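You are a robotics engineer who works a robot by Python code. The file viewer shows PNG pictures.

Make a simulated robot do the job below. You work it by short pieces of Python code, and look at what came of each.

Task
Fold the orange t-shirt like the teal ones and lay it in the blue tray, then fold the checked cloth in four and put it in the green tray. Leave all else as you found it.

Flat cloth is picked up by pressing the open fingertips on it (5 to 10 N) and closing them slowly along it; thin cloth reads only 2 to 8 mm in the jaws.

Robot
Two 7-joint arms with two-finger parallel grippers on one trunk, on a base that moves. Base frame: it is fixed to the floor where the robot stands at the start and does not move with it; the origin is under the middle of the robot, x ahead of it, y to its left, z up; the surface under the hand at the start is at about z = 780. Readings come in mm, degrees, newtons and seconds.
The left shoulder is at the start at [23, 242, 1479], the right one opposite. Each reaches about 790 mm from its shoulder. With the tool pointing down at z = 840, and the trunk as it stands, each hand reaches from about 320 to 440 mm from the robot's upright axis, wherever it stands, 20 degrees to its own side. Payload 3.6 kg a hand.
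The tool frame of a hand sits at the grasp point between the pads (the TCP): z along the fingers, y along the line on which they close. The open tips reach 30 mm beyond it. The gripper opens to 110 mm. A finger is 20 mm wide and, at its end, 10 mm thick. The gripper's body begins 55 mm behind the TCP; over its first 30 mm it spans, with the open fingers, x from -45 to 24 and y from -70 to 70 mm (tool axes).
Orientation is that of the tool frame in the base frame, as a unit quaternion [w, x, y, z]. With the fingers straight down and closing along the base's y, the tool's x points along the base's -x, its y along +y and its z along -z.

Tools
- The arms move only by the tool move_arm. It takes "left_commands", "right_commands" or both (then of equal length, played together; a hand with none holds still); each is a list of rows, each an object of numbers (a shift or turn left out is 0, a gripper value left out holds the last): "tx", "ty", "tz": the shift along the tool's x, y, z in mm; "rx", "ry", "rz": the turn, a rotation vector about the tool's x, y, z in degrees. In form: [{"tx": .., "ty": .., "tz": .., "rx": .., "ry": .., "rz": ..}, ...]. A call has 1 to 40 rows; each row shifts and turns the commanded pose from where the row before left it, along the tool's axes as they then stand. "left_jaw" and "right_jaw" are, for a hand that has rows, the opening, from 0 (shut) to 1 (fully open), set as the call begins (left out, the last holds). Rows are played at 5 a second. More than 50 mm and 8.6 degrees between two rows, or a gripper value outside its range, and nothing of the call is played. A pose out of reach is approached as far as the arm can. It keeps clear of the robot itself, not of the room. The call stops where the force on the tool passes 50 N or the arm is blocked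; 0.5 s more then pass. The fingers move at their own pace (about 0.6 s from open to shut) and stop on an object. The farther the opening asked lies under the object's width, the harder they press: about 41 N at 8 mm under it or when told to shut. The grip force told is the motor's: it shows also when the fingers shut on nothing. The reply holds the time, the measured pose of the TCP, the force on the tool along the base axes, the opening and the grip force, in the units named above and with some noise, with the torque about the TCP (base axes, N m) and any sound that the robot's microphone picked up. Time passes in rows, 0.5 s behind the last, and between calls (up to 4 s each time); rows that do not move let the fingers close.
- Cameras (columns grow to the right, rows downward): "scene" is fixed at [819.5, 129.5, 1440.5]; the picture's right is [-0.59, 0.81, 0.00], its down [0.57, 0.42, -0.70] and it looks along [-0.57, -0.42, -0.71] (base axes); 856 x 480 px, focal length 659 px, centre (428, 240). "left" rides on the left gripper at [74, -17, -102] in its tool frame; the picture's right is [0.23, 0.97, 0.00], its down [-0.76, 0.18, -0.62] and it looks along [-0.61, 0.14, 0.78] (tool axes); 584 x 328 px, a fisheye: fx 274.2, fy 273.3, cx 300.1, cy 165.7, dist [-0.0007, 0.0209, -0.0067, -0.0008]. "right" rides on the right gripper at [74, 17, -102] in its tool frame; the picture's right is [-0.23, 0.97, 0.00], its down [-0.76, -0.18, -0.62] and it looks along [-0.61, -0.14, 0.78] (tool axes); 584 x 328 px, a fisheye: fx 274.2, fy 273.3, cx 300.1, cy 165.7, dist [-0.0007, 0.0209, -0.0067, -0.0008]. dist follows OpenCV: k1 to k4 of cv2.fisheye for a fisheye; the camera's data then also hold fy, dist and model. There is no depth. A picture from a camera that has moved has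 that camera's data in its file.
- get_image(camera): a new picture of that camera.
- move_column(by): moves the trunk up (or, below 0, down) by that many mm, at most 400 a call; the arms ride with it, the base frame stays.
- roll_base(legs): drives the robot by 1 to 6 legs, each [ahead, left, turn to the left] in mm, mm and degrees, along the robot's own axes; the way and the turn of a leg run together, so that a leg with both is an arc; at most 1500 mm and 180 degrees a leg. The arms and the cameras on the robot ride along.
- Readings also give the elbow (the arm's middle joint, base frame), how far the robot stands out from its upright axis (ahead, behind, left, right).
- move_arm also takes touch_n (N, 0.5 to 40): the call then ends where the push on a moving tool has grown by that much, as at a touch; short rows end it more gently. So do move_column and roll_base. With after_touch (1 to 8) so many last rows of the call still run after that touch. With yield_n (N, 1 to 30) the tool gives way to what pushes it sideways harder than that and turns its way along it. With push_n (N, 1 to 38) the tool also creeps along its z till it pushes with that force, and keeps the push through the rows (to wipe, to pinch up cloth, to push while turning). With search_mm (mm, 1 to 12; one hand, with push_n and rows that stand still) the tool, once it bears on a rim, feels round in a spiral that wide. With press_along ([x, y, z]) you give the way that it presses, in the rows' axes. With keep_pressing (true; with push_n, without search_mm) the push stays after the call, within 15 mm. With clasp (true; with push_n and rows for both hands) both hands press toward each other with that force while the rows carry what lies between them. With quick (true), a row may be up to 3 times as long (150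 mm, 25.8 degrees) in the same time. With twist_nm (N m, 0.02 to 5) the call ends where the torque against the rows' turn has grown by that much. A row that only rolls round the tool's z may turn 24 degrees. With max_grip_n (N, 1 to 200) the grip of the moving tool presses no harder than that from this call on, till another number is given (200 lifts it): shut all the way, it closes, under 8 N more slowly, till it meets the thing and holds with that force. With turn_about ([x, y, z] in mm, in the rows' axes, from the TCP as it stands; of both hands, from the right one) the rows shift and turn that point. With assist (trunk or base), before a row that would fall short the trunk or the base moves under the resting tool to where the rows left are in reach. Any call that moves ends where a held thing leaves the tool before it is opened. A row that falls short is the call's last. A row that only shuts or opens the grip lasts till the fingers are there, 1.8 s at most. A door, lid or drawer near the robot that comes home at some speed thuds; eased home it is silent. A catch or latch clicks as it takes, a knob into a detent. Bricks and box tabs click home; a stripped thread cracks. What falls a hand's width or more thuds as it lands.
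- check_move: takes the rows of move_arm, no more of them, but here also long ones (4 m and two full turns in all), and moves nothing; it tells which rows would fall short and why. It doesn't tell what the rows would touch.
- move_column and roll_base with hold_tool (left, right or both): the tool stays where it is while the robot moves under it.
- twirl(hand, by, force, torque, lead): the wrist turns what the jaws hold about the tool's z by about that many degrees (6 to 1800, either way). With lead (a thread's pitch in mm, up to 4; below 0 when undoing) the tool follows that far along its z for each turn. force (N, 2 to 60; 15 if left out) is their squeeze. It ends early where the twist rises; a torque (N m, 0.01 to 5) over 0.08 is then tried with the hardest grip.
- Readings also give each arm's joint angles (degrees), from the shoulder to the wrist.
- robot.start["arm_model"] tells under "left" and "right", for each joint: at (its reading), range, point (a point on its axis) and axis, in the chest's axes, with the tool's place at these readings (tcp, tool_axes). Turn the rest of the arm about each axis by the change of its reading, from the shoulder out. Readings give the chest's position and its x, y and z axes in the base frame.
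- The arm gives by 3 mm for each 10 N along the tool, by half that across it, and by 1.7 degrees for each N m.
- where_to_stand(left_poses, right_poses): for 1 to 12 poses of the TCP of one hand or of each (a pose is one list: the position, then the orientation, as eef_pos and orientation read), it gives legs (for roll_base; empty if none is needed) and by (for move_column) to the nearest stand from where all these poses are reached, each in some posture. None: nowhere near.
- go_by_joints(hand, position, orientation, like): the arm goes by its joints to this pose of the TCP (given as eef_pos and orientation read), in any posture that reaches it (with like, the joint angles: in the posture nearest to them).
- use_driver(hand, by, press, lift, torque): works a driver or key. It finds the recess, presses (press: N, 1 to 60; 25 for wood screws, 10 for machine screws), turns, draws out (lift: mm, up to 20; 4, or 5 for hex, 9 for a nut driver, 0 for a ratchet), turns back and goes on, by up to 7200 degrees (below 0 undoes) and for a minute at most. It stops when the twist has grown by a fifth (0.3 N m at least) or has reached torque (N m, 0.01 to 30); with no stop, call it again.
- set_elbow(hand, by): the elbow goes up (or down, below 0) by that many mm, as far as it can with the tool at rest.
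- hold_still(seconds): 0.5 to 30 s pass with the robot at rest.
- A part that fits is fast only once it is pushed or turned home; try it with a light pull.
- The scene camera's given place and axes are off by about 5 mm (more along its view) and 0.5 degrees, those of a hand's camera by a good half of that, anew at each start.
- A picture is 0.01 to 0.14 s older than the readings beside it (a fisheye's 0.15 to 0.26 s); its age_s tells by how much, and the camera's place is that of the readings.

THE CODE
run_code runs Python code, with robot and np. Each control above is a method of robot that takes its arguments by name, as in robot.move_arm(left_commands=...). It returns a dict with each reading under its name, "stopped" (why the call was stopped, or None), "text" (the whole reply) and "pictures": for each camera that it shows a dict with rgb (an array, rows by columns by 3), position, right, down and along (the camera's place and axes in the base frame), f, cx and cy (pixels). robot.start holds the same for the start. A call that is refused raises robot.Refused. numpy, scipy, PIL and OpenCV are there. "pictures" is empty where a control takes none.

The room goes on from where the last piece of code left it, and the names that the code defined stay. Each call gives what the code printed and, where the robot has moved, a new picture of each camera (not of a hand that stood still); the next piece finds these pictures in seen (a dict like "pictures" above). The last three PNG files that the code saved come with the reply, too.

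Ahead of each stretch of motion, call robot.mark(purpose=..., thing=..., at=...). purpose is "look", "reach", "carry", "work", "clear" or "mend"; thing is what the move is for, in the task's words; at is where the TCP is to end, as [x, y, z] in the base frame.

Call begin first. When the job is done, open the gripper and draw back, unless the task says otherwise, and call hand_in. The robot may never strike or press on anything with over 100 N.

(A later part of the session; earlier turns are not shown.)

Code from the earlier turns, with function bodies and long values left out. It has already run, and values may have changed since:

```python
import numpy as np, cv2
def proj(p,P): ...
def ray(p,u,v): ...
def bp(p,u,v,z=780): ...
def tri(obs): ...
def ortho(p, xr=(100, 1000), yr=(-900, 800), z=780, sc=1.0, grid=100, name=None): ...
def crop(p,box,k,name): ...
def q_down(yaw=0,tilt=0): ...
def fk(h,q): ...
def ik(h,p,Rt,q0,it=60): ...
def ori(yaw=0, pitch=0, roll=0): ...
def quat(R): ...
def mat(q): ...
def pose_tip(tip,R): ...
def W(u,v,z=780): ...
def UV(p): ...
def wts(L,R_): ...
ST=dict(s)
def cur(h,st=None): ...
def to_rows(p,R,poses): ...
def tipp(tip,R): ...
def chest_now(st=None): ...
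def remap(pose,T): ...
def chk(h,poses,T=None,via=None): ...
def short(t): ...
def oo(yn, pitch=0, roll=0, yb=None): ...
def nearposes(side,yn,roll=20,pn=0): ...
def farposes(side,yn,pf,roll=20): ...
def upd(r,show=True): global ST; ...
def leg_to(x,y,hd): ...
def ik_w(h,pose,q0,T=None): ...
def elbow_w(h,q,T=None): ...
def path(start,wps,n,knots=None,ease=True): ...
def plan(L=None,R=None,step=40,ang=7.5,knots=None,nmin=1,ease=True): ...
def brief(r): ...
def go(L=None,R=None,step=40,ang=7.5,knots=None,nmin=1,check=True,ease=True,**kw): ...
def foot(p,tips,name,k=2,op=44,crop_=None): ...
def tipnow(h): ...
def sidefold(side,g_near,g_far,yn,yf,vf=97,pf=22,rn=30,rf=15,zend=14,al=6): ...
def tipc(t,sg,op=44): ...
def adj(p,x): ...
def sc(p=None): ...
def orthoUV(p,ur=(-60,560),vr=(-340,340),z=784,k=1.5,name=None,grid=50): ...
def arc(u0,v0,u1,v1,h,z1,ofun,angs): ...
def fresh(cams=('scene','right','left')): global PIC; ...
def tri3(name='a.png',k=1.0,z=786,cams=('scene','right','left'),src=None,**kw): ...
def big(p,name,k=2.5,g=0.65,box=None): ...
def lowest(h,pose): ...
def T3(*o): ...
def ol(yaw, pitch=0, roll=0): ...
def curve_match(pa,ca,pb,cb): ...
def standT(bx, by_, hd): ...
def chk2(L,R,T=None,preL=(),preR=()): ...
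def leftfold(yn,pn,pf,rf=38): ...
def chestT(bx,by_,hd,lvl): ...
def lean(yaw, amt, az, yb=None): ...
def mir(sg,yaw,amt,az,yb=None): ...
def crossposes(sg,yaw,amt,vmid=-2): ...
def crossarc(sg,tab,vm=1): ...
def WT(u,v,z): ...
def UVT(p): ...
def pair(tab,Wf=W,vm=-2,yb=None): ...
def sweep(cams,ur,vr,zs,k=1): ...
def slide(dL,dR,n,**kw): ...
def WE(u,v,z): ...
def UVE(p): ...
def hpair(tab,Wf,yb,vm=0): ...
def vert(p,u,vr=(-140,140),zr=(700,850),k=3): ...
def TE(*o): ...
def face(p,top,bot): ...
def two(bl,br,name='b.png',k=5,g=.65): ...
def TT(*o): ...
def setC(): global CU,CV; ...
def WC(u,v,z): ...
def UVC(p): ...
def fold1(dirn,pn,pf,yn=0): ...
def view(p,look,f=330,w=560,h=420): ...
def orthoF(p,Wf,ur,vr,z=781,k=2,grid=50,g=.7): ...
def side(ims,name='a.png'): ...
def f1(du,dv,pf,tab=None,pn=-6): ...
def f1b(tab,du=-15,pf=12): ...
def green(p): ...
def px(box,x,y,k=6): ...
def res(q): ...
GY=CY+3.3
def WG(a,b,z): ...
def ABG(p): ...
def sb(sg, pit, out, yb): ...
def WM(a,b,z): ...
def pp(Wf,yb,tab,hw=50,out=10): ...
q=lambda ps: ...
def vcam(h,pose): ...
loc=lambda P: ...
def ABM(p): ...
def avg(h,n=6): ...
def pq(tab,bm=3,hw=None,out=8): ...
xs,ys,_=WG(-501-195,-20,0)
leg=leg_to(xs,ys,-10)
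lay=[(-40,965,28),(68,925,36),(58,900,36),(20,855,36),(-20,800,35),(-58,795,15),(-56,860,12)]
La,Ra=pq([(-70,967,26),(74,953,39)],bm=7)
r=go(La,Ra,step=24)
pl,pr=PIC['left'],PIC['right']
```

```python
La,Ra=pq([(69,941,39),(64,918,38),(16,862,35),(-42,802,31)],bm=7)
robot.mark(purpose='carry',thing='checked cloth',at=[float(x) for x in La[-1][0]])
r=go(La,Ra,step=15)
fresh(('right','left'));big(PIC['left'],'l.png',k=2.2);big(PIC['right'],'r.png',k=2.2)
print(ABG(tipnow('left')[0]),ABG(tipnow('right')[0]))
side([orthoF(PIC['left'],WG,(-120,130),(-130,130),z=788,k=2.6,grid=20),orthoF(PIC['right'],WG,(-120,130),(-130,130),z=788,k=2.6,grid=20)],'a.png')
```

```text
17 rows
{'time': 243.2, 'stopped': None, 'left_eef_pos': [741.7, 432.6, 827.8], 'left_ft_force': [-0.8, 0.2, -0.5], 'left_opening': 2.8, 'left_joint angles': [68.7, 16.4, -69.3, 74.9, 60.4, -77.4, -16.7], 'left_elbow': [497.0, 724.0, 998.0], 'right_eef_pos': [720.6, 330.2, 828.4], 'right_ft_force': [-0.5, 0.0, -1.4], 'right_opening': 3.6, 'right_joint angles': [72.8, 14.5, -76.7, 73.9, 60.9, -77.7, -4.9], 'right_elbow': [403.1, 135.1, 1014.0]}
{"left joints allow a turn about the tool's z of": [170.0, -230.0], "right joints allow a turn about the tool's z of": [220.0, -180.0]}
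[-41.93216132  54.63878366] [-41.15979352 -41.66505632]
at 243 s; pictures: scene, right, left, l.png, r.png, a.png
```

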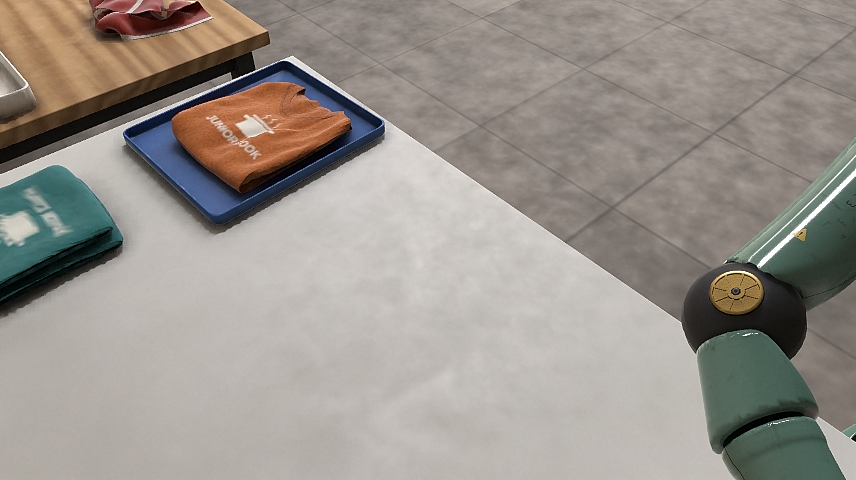

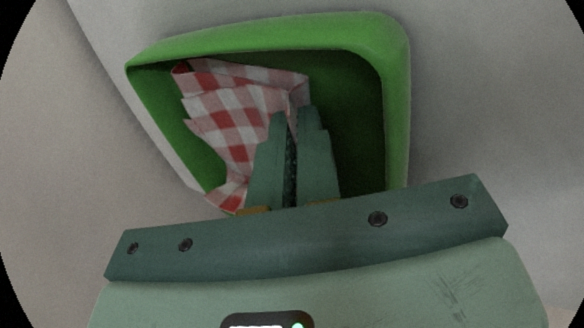

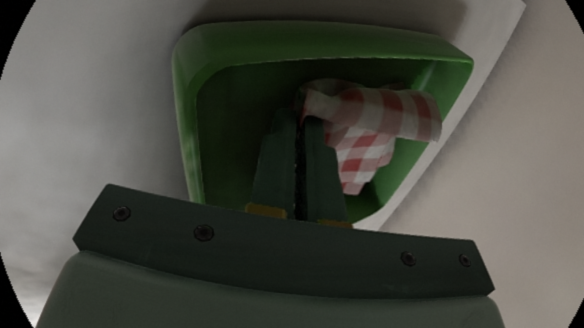

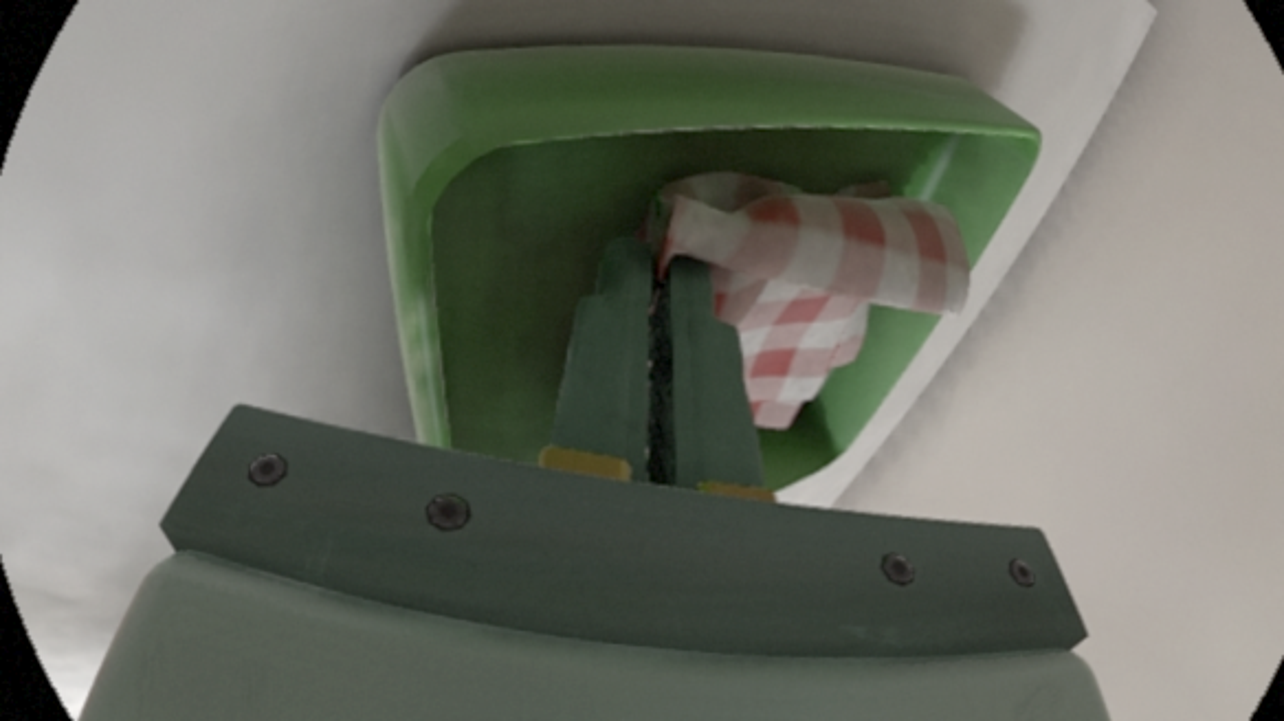

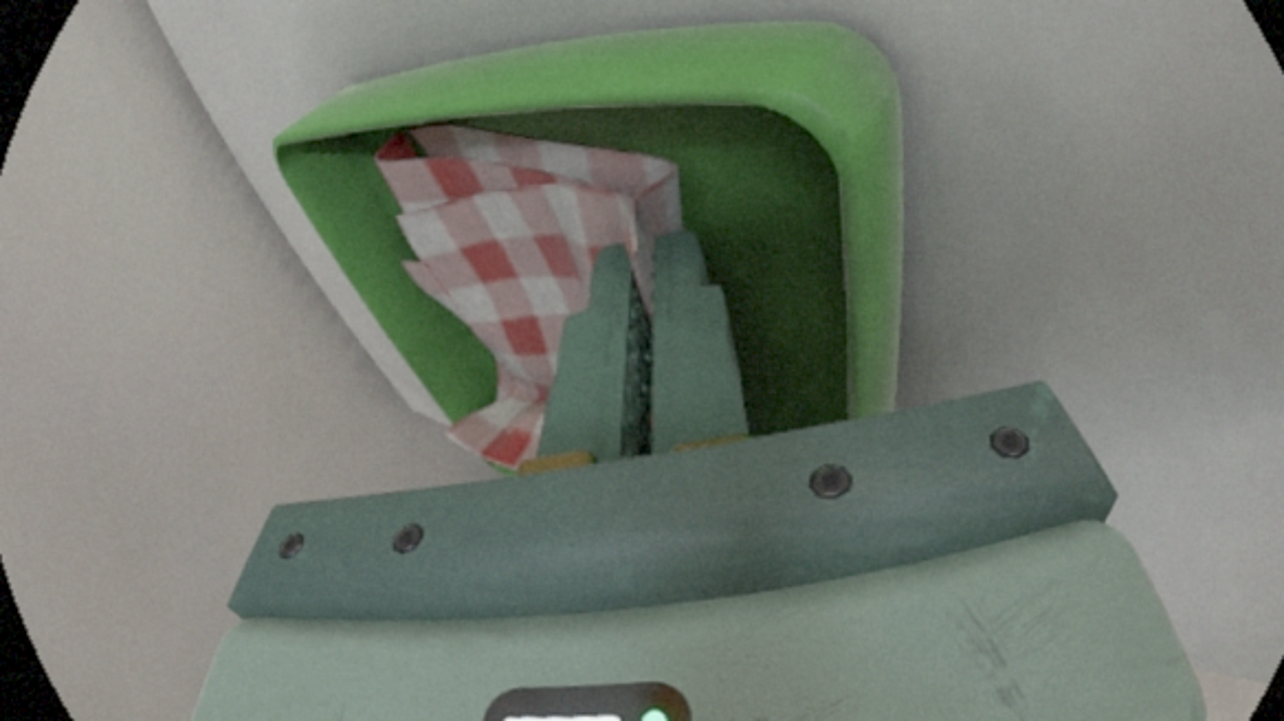

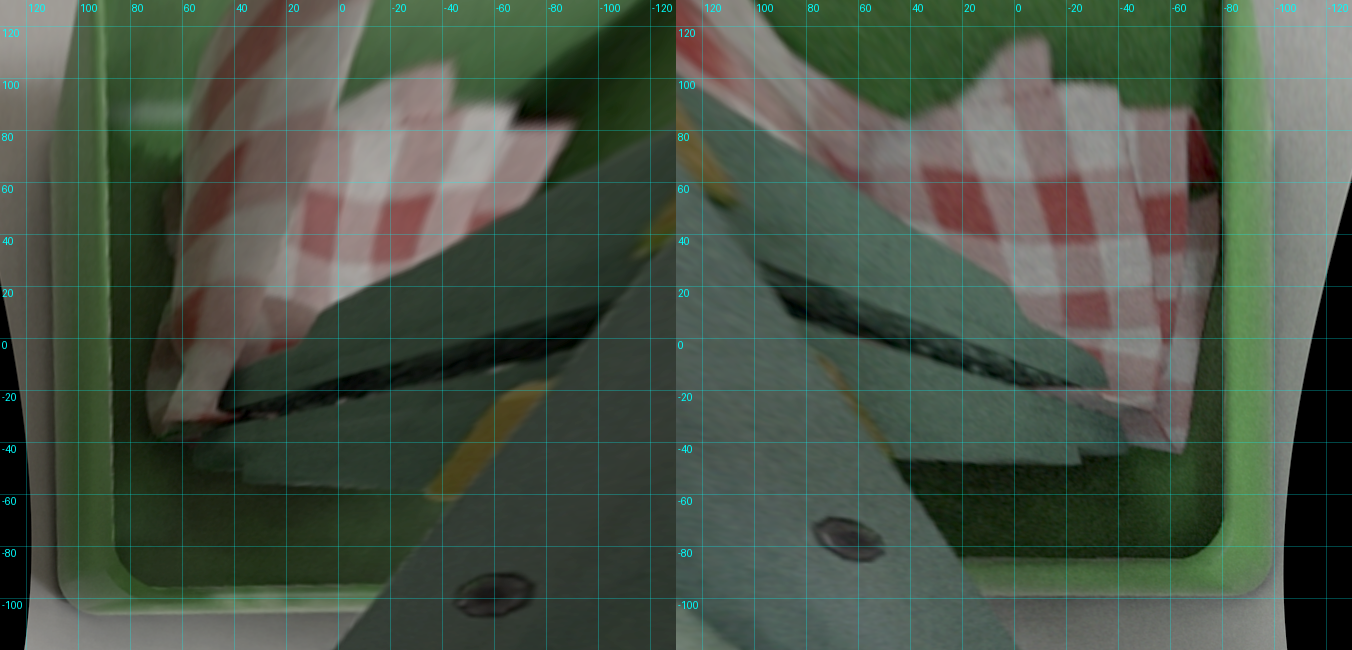

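```python
pl,pr=avg('left'),avg('right')
big(pl,'l.png',k=7,box=(275,60,455,210),g=.6);big(pr,'r.png',k=7,box=(155,45,335,225),g=.65)
for nm,a,b in [('curl tip',(960,312),(447,432)),('2nd open corner',(790,428),(403,263)),('top open corner',(783,428),(398,215))]:
    P,e=tri([(pl,a[0]/2.2,a[1]/2.2),(pr,b[0]/2.2,b[1]/2.2)]);print(nm,np.round(ABG(P)),round(P[2]),np.round(e,1))
print(ABG(pl['position']),pl['position'][2],ABG(pr['position']),pr['position'][2])
```

```text
curl tip [72. 40.] 833 [1. 1.]
2nd open corner [ 47. -45.] 814 [4.7 4.7]
top open corner [ 53. -57.] 806 [2.9 2.9]
[-117.70077576  146.17223798] 897.3 [-120.59086981 -131.7008398 ] 897.5
at 243 s; pictures: l.png, r.png
```

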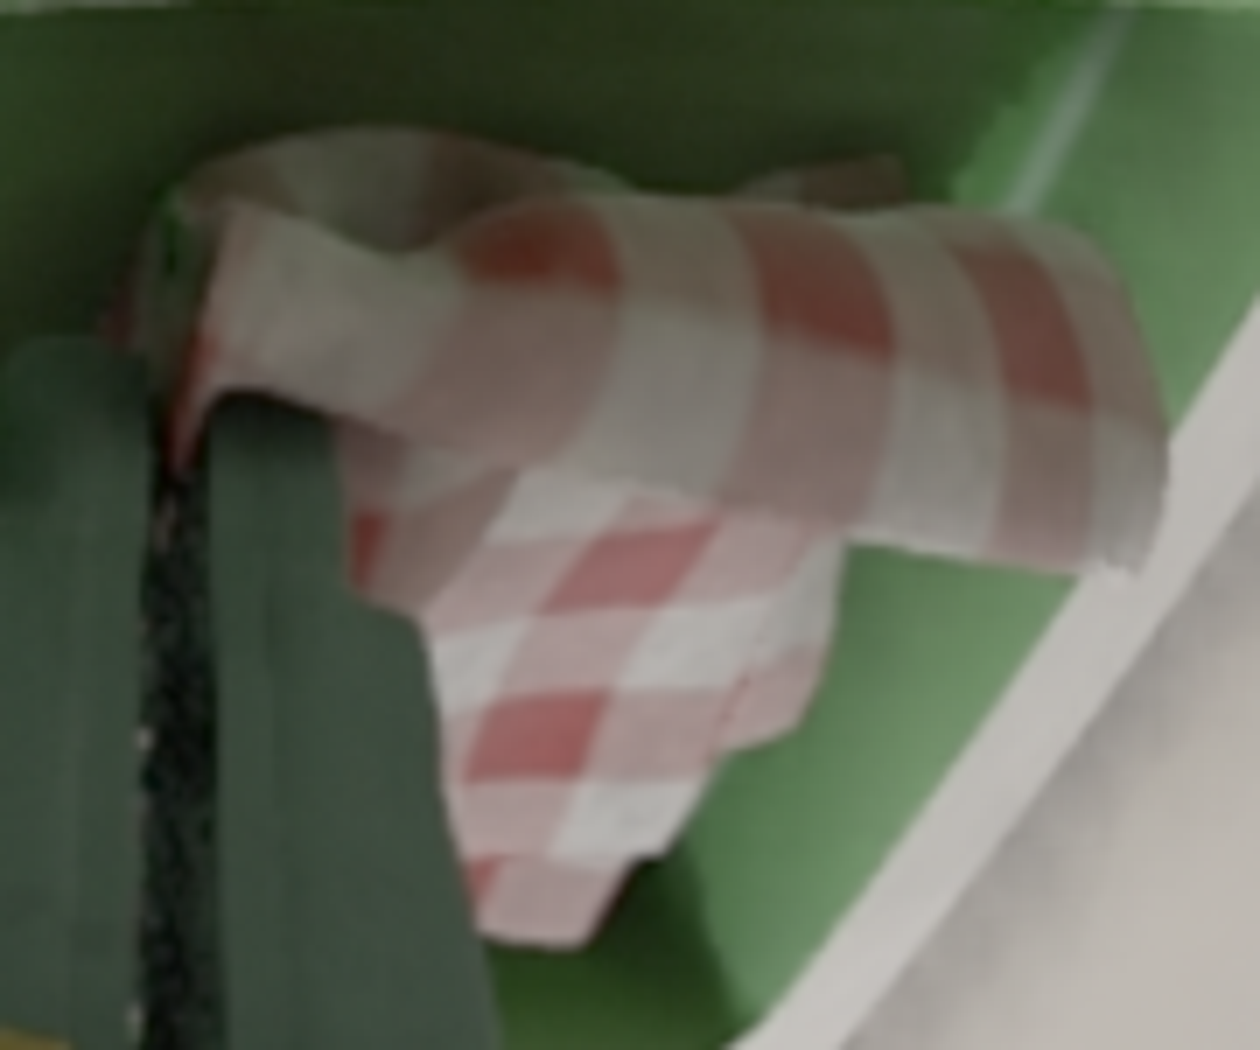

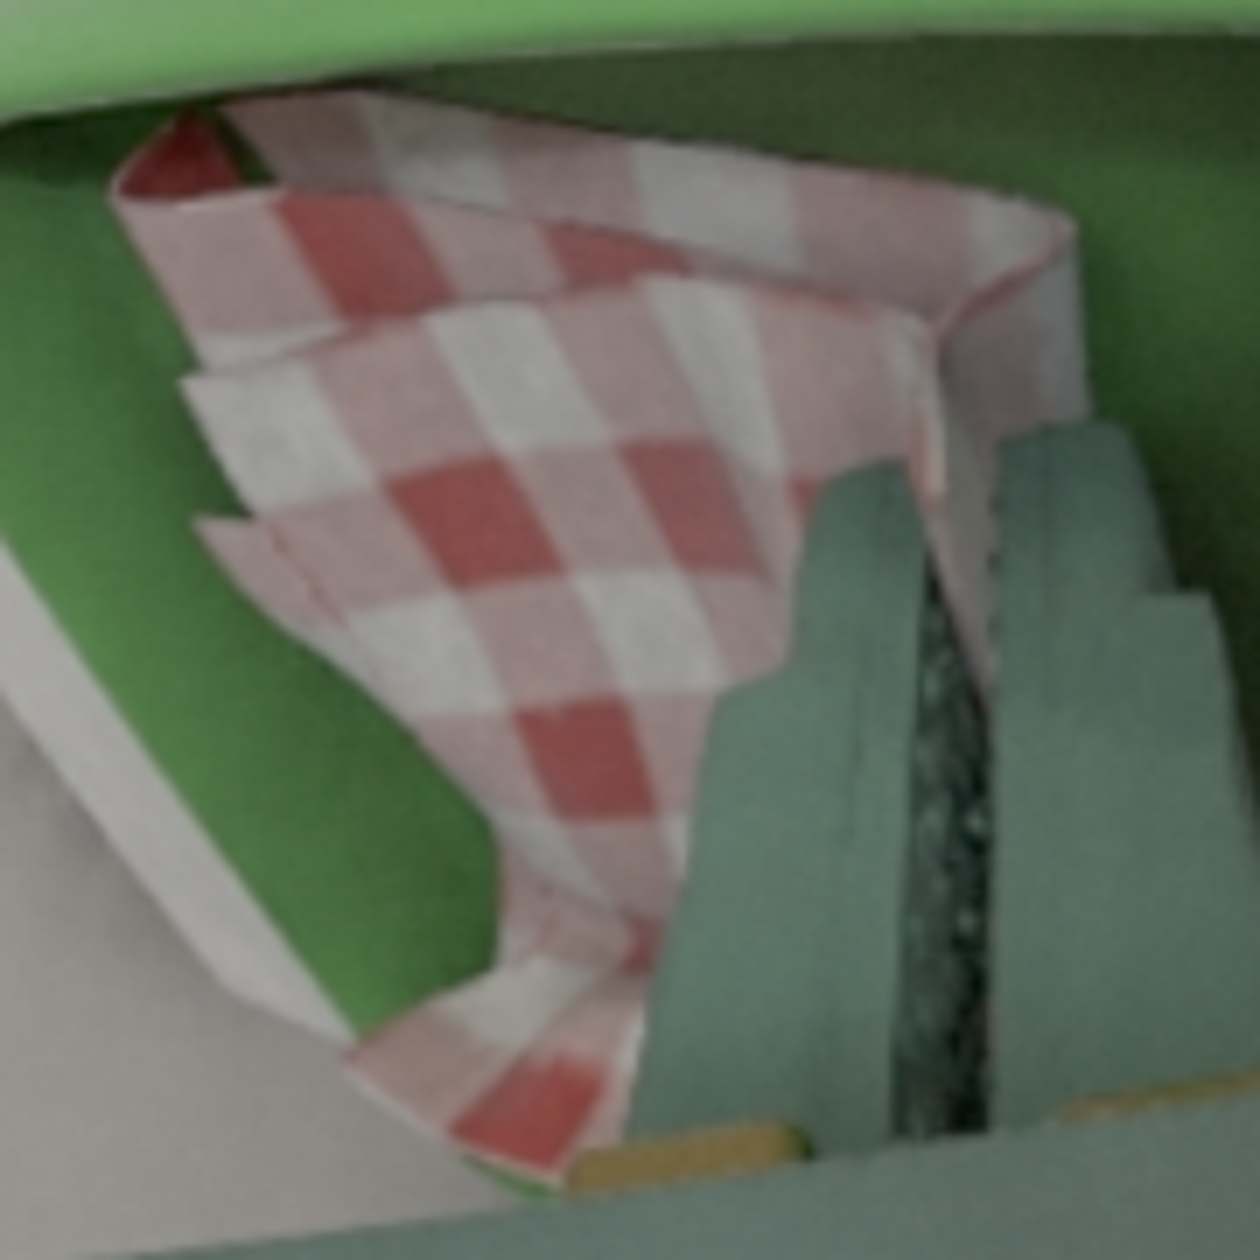

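```python
tabr=[(-44,801.5,29),(-49,799,23),(-56,796.5,15),(-62,795.5,8),(-63,808,6),(-56,840,9),(-35,885,14)]
La,Ra=pq(tabr,bm=7)
# hands part a little as they rise
La[-1]=tipp(WG(-35,66,885),sb(1,14,8,GY));Ra[-1]=tipp(WG(-35,-54,885),sb(-1,14,8,GY))
kn=[0,.14,.26,.38,.52,.66,.81,1]
robot.mark(purpose='clear',thing='checked cloth',at=[float(x) for x in La[-1][0]])
r=go(La,Ra,step=30,ang=8,knots=kn,nmin=12,ease=False,left_jaw=13/110,right_jaw=13/110,touch_n=12)
fresh(('right','left'));big(PIC['left'],'l.png',k=2.2);big(PIC['right'],'r.png',k=2.2)
print(ABG(tipnow('left')[0]),ABG(tipnow('right')[0]))
side([orthoF(PIC['left'],WG,(-120,130),(-130,130),z=789,k=2.6,grid=20),orthoF(PIC['right'],WG,(-120,130),(-130,130),z=789,k=2.6,grid=20)],'a.png')
```

```text
12 rows
{'time': 248.9, 'stopped': None, 'left_eef_pos': [759.1, 440.7, 913.7], 'left_ft_force': [-0.5, -0.5, -0.7], 'left_opening': 12.8, 'left_joint angles': [82.3, 10.5, -64.3, 58.9, 91.2, -99.7, -20.2], 'left_elbow': [523.9, 687.1, 1066.1], 'right_eef_pos': [732.8, 315.4, 914.0], 'right_ft_force': [-0.6, 0.0, -1.0], 'right_opening': 12.6, 'right_joint angles': [83.8, 9.3, -67.9, 58.8, 92.1, -98.7, -14.3], 'right_elbow': [431.9, 157.0, 1073.0]}
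{"left joints allow a turn about the tool's z of": [150.0, -190.0], "right joints allow a turn about the tool's z of": [180.0, -150.0]}
[-34.79449617  66.21944543] [-34.66843467 -53.32220225]
at 249 s; pictures: scene, right, left, l.png, r.png, a.png
```

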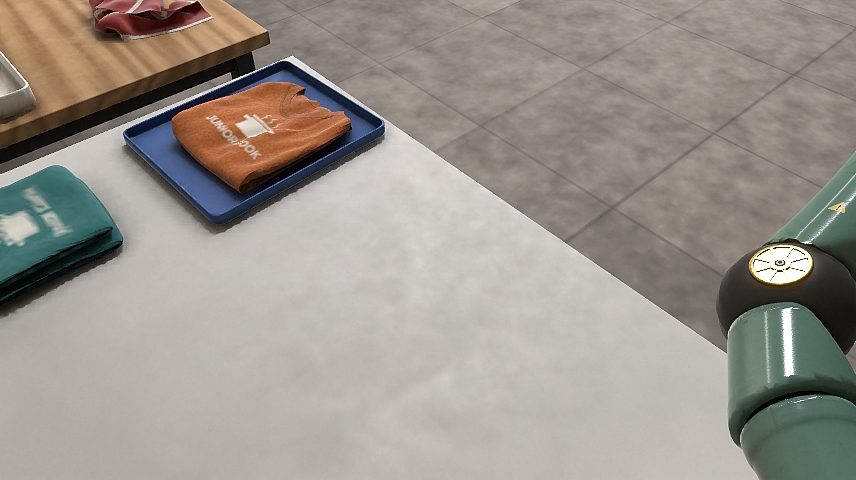

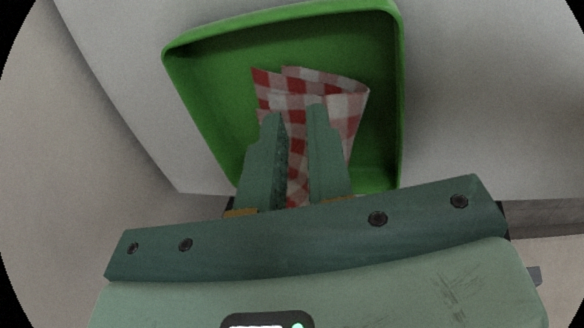

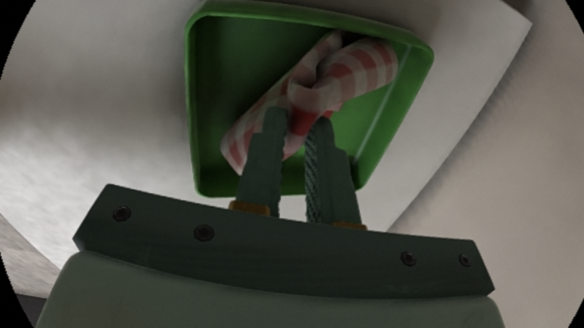

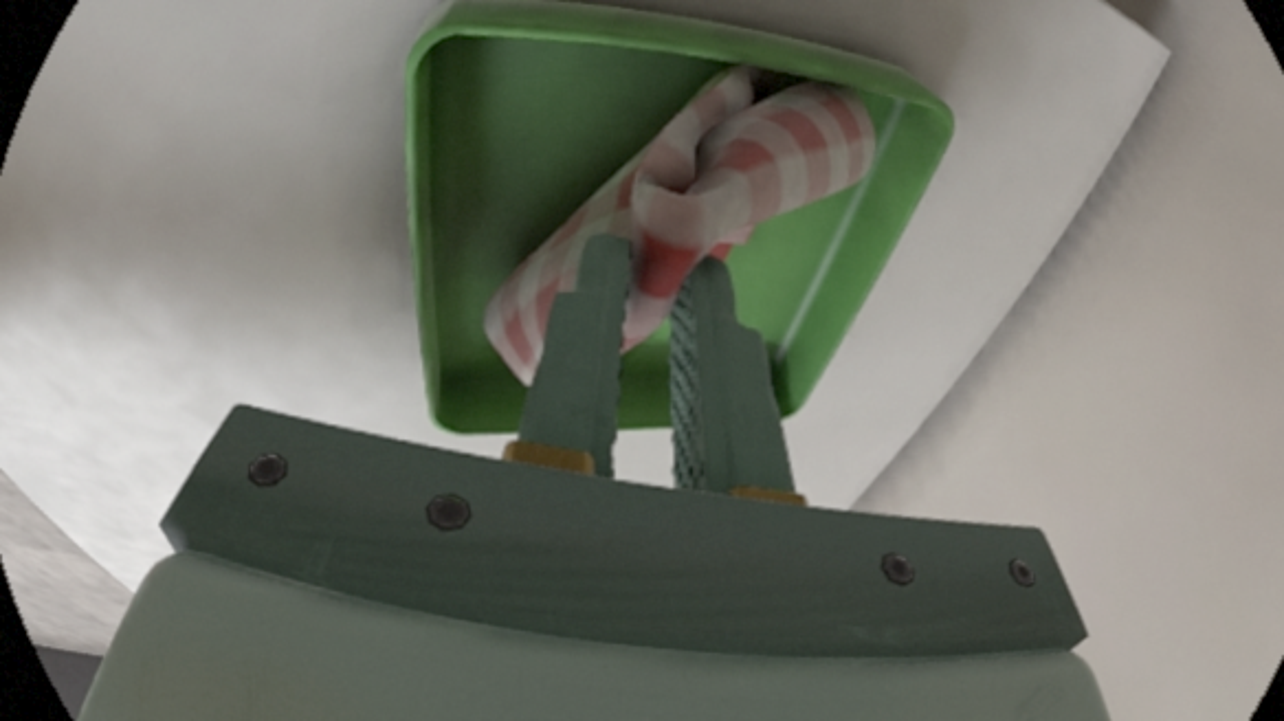

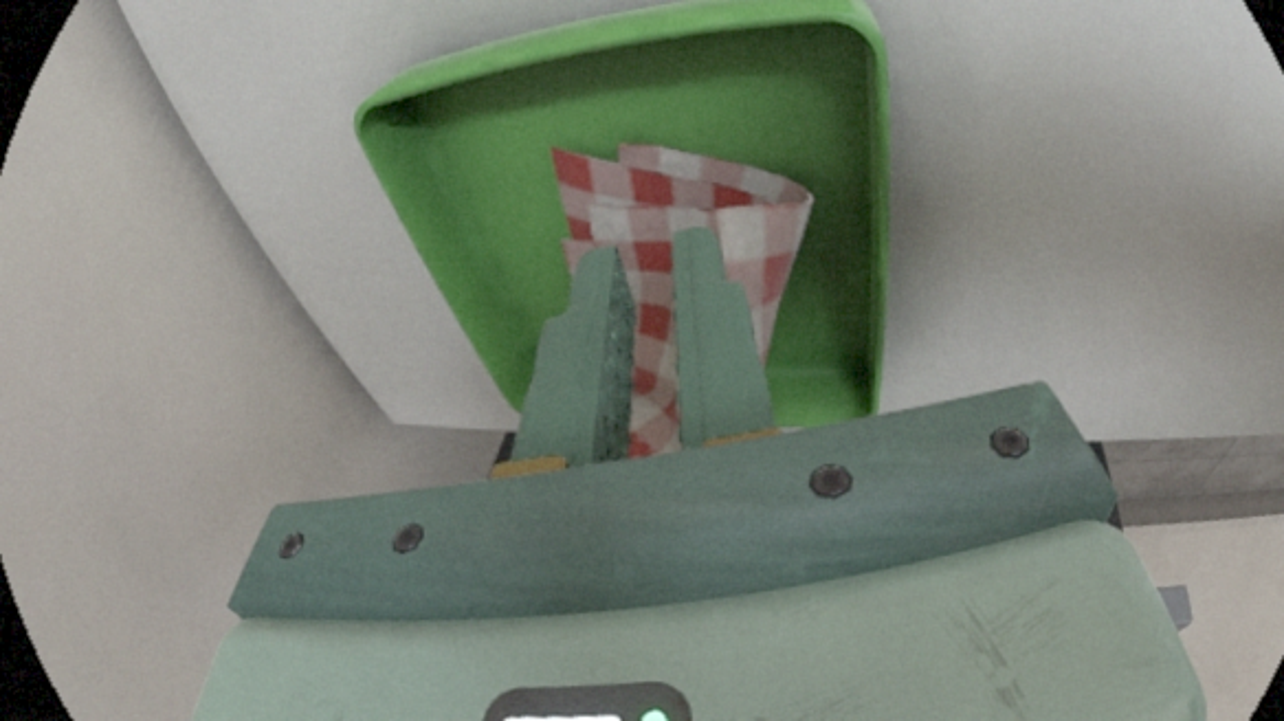

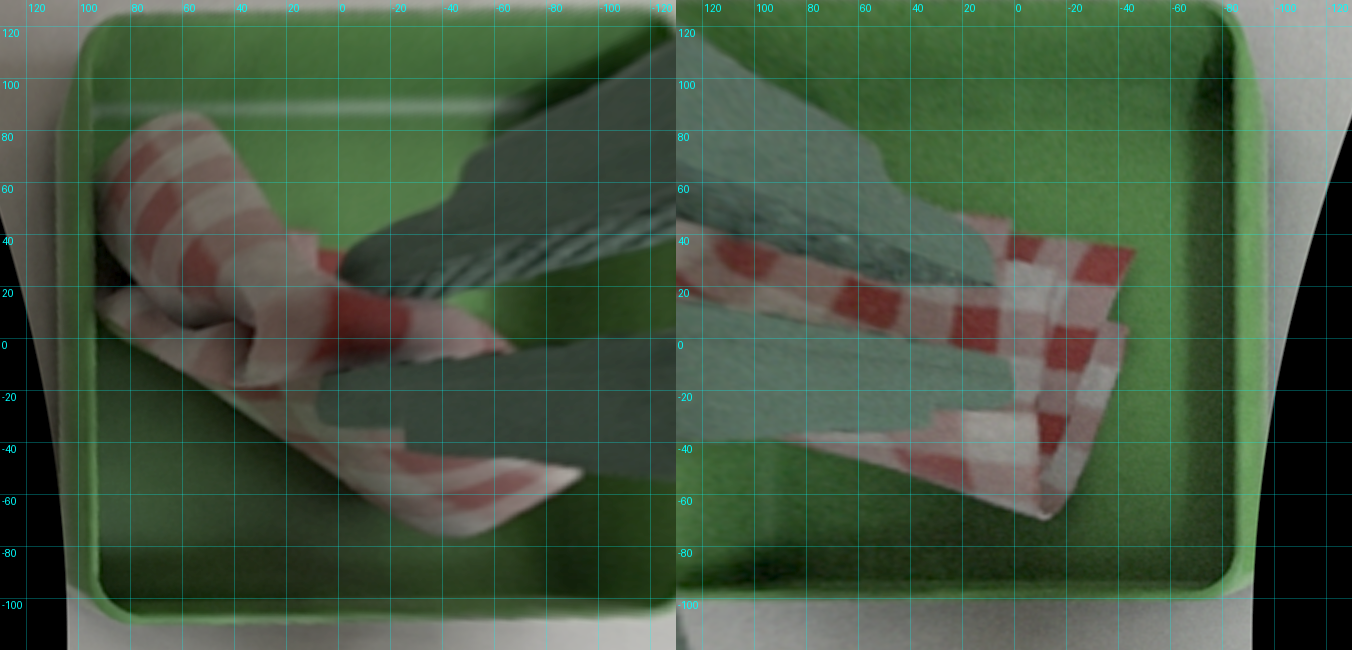

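```python
pl,pr=avg('left'),avg('right')
big(pl,'l.png',k=6,box=(200,10,420,200),g=.6);big(pr,'r.png',k=7,box=(225,50,395,220),g=.65)
print(ABG(pl['position']),pl['position'][2],ABG(pr['position']),pr['position'][2]);print(ST['left_grip_force'],ST['left_opening'])
```

```text
[-79.77084528 157.71045161] 997.8 [ -79.38400101 -144.71790412] 998.6
0.0 12.8
at 249 s; pictures: l.png, r.png
```

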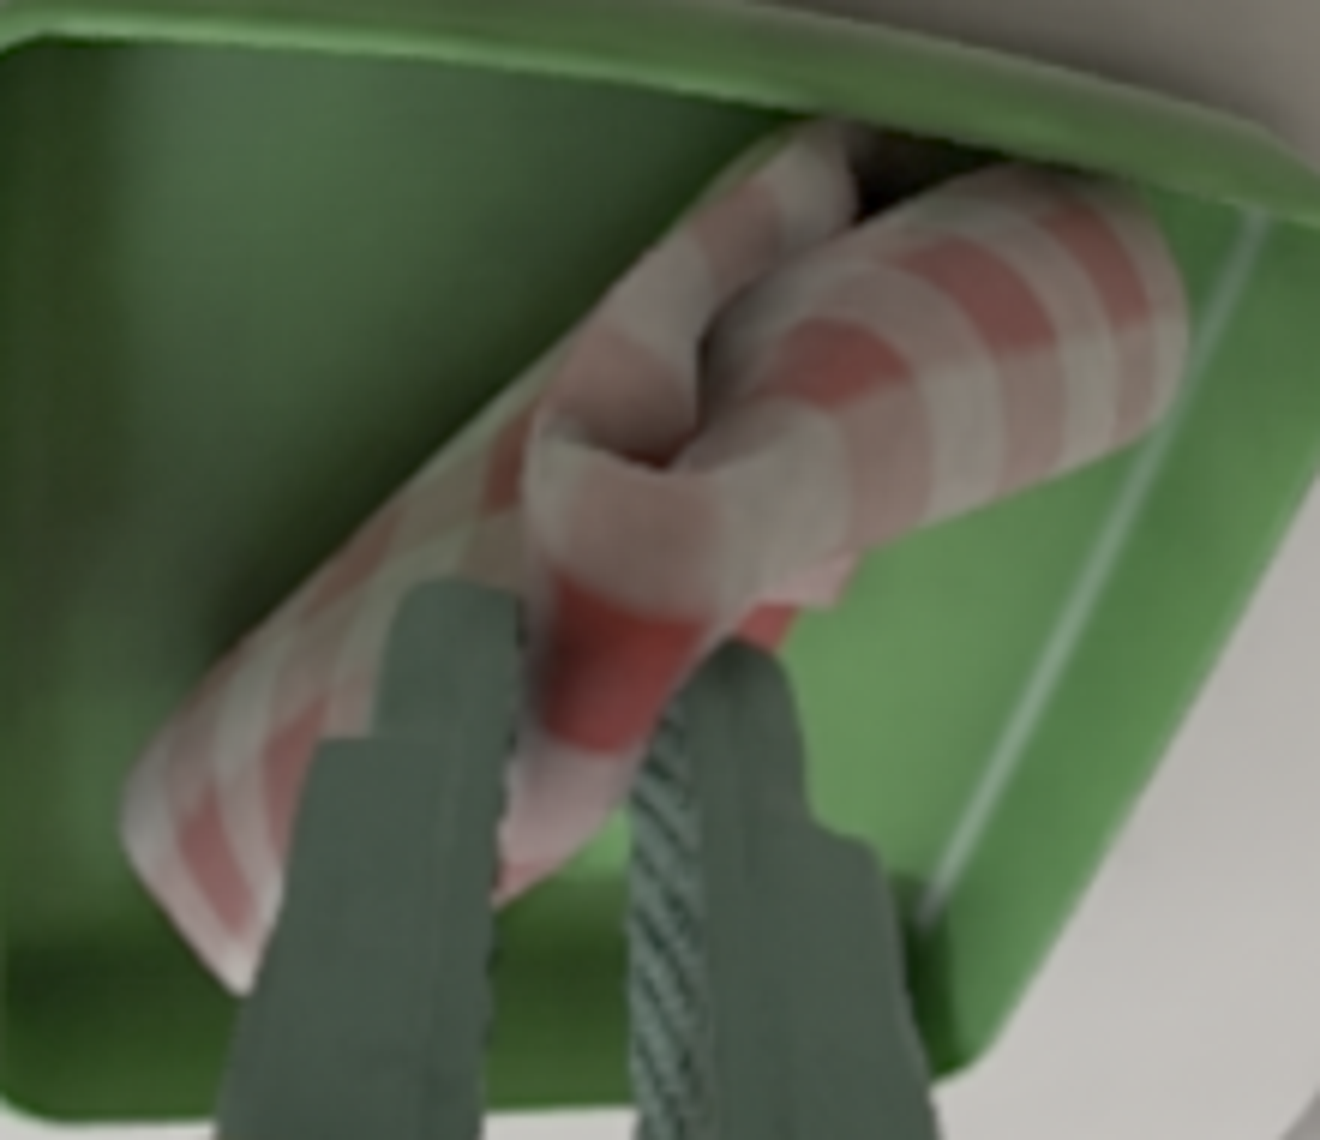

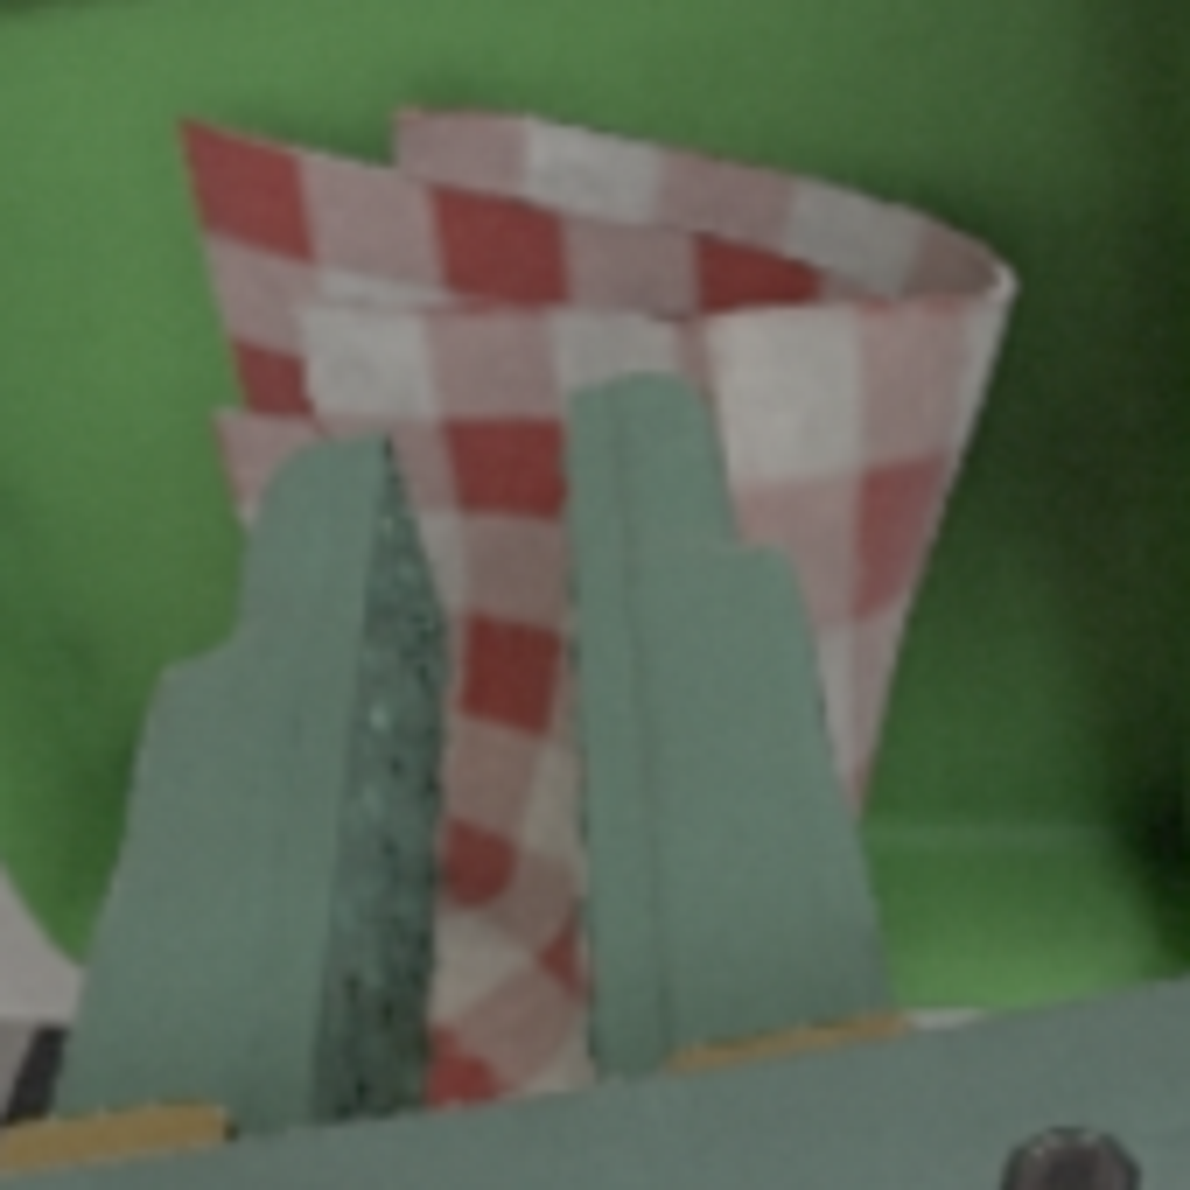

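```python
Lw=[tipp(WG(-48,73,850),sb(1,19,14,GY)),tipp(WG(-54,74,820),sb(1,22,18,GY)),tipp(WG(-52,70,801),sb(1,22,20,GY))]
print(chk('left',Lw),lowest('left',Lw[-1]))
robot.mark(purpose='mend',thing='checked cloth',at=[float(x) for x in Lw[-1][0]])
r=go(Lw,None,step=12)
fresh(('right','left'));big(PIC['left'],'l.png',k=2.2);big(PIC['right'],'r.png',k=2.2)
side([orthoF(PIC['left'],WG,(-120,130),(-130,130),z=789,k=2.6,grid=20),orthoF(PIC['right'],WG,(-120,130),(-130,130),z=789,k=2.6,grid=20)],'a.png')
```

```text
every row is in reach 841.2245303761107
10 rows
{'time': 251.4, 'stopped': None, 'left_eef_pos': [741.0, 454.6, 827.1], 'left_ft_force': [-0.8, -0.2, 0.8], 'left_opening': 13.0, 'left_joint angles': [66.6, 19.8, -61.2, 71.0, 78.4, -75.5, -32.9], 'left_elbow': [492.9, 744.0, 995.0], 'right_eef_pos': [732.7, 315.6, 914.1], 'right_ft_force': [-0.5, 0.0, -0.9], 'right_opening': 12.6, 'right_joint angles': [83.8, 9.3, -67.9, 58.8, 92.0, -98.7, -14.3], 'right_elbow': [431.9, 157.0, 1073.0]}
{"left joints allow a turn about the tool's z of": [140.0, -210.0]}
at 251 s; pictures: scene, left, l.png, r.png, a.png
```

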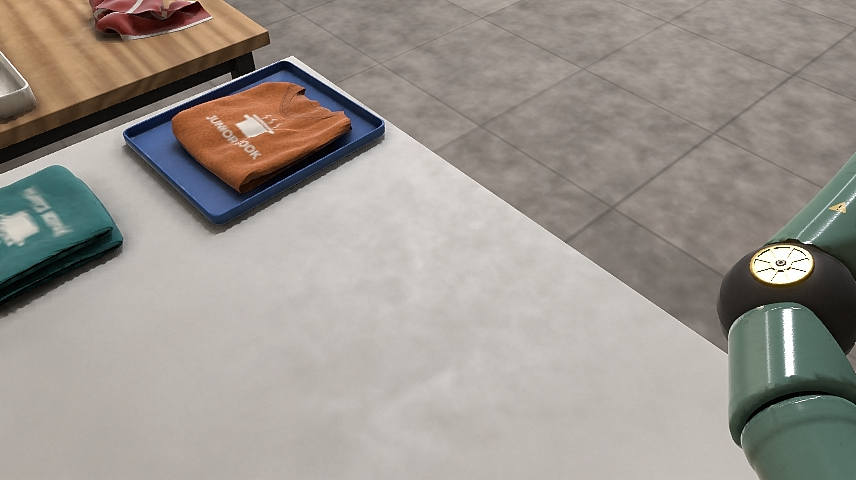

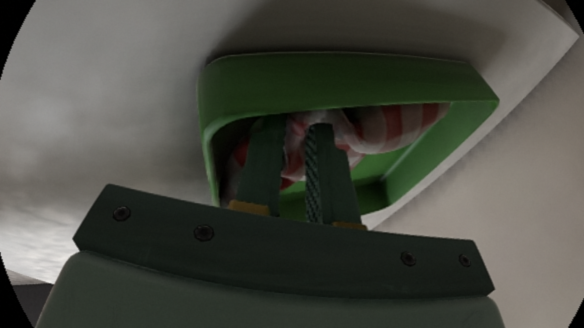

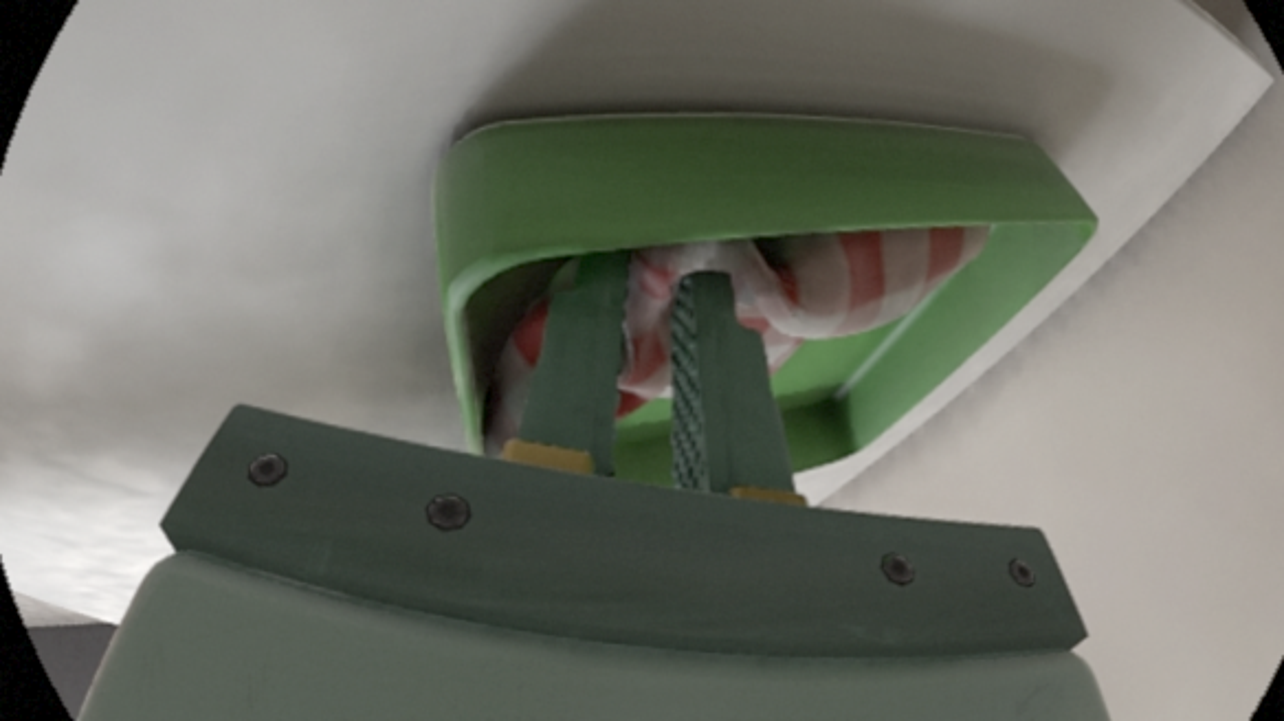

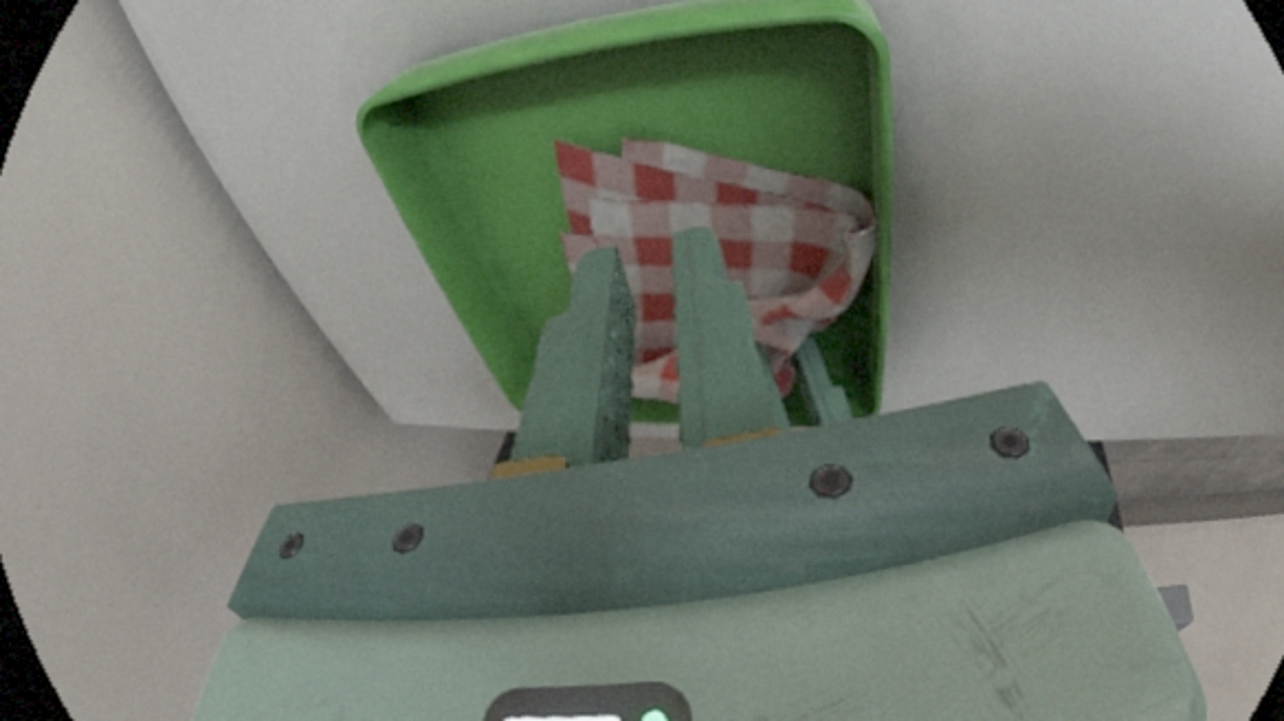

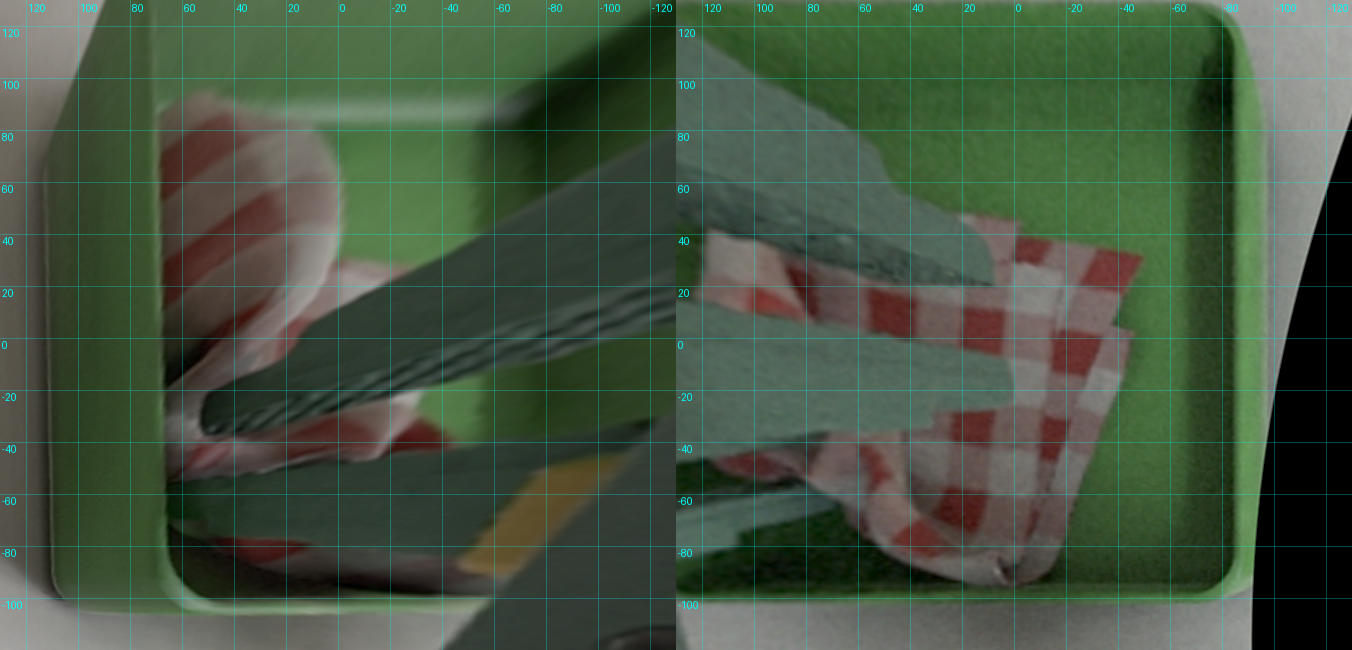

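```python
def rp(a,b,z,pit=4,out=18,yaw=0): return tipp(WG(a,b,z),sb(-1,pit,out,GY+yaw))
for out in(14,18,22):
    print(out,chk('right',[rp(-28,-10,850,6,out,-6),rp(-24,14,800,0,out,-10),rp(-24,14,789,0,out,-10),rp(4,-21,789,0,out,4)]))
for pit in(4,8):
    print('pit',pit,chk('right',[rp(-28,-10,850,6,18,-6),rp(-24,14,800,pit,18,-10),rp(-24,14,789,pit,18,-10),rp(4,-21,789,pit,18,4)]))
Rq=sb(-1,0,18,GY-10)
foot(PIC['right'],[(WG(-24,14,789),Rq,'yellow')],'r.png',k=5,op=44,crop_=(1100,200,2100,1050))
```

```text
14 right hand would fall short: row 2, 3, 4 (row 2: the arm is stretched; short by 36.0 mm and 5.0 degrees; the last pose is in reach with the trunk moved by -200.0 mm; with assist the robot looks for a place from which the rows are in reach)
18 right hand would fall short: row 2, 3, 4 (row 2: the arm is stretched; short by 28.0 mm and 4.0 degrees; the last pose is in reach with the trunk moved by -200.0 mm; with assist the robot looks for a place from which the rows are in reach)
22 right hand would fall short: row 2, 3, 4 (row 2: the arm is stretched; short by 19.0 mm and 2.0 degrees; the last pose is in reach with the trunk moved by -200.0 mm; with assist the robot looks for a place from which the rows are in reach)
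pit 4 right hand would fall short: row 2, 3, 4 (row 2: the arm is stretched; short by 14.0 mm and 1.0 degrees; the last pose is in reach with the trunk moved by -200.0 mm; with assist the robot looks for a place from which the rows are in reach)
pit 8 right hand would fall short: row 4 (row 4: the arm is stretched; short by 43.0 mm and 13.0 degrees; the last pose is in reach with the trunk moved by -150.0 mm; with assist the robot looks for a place from which the rows are in reach)
at 251 s; pictures: scene, r.png
```

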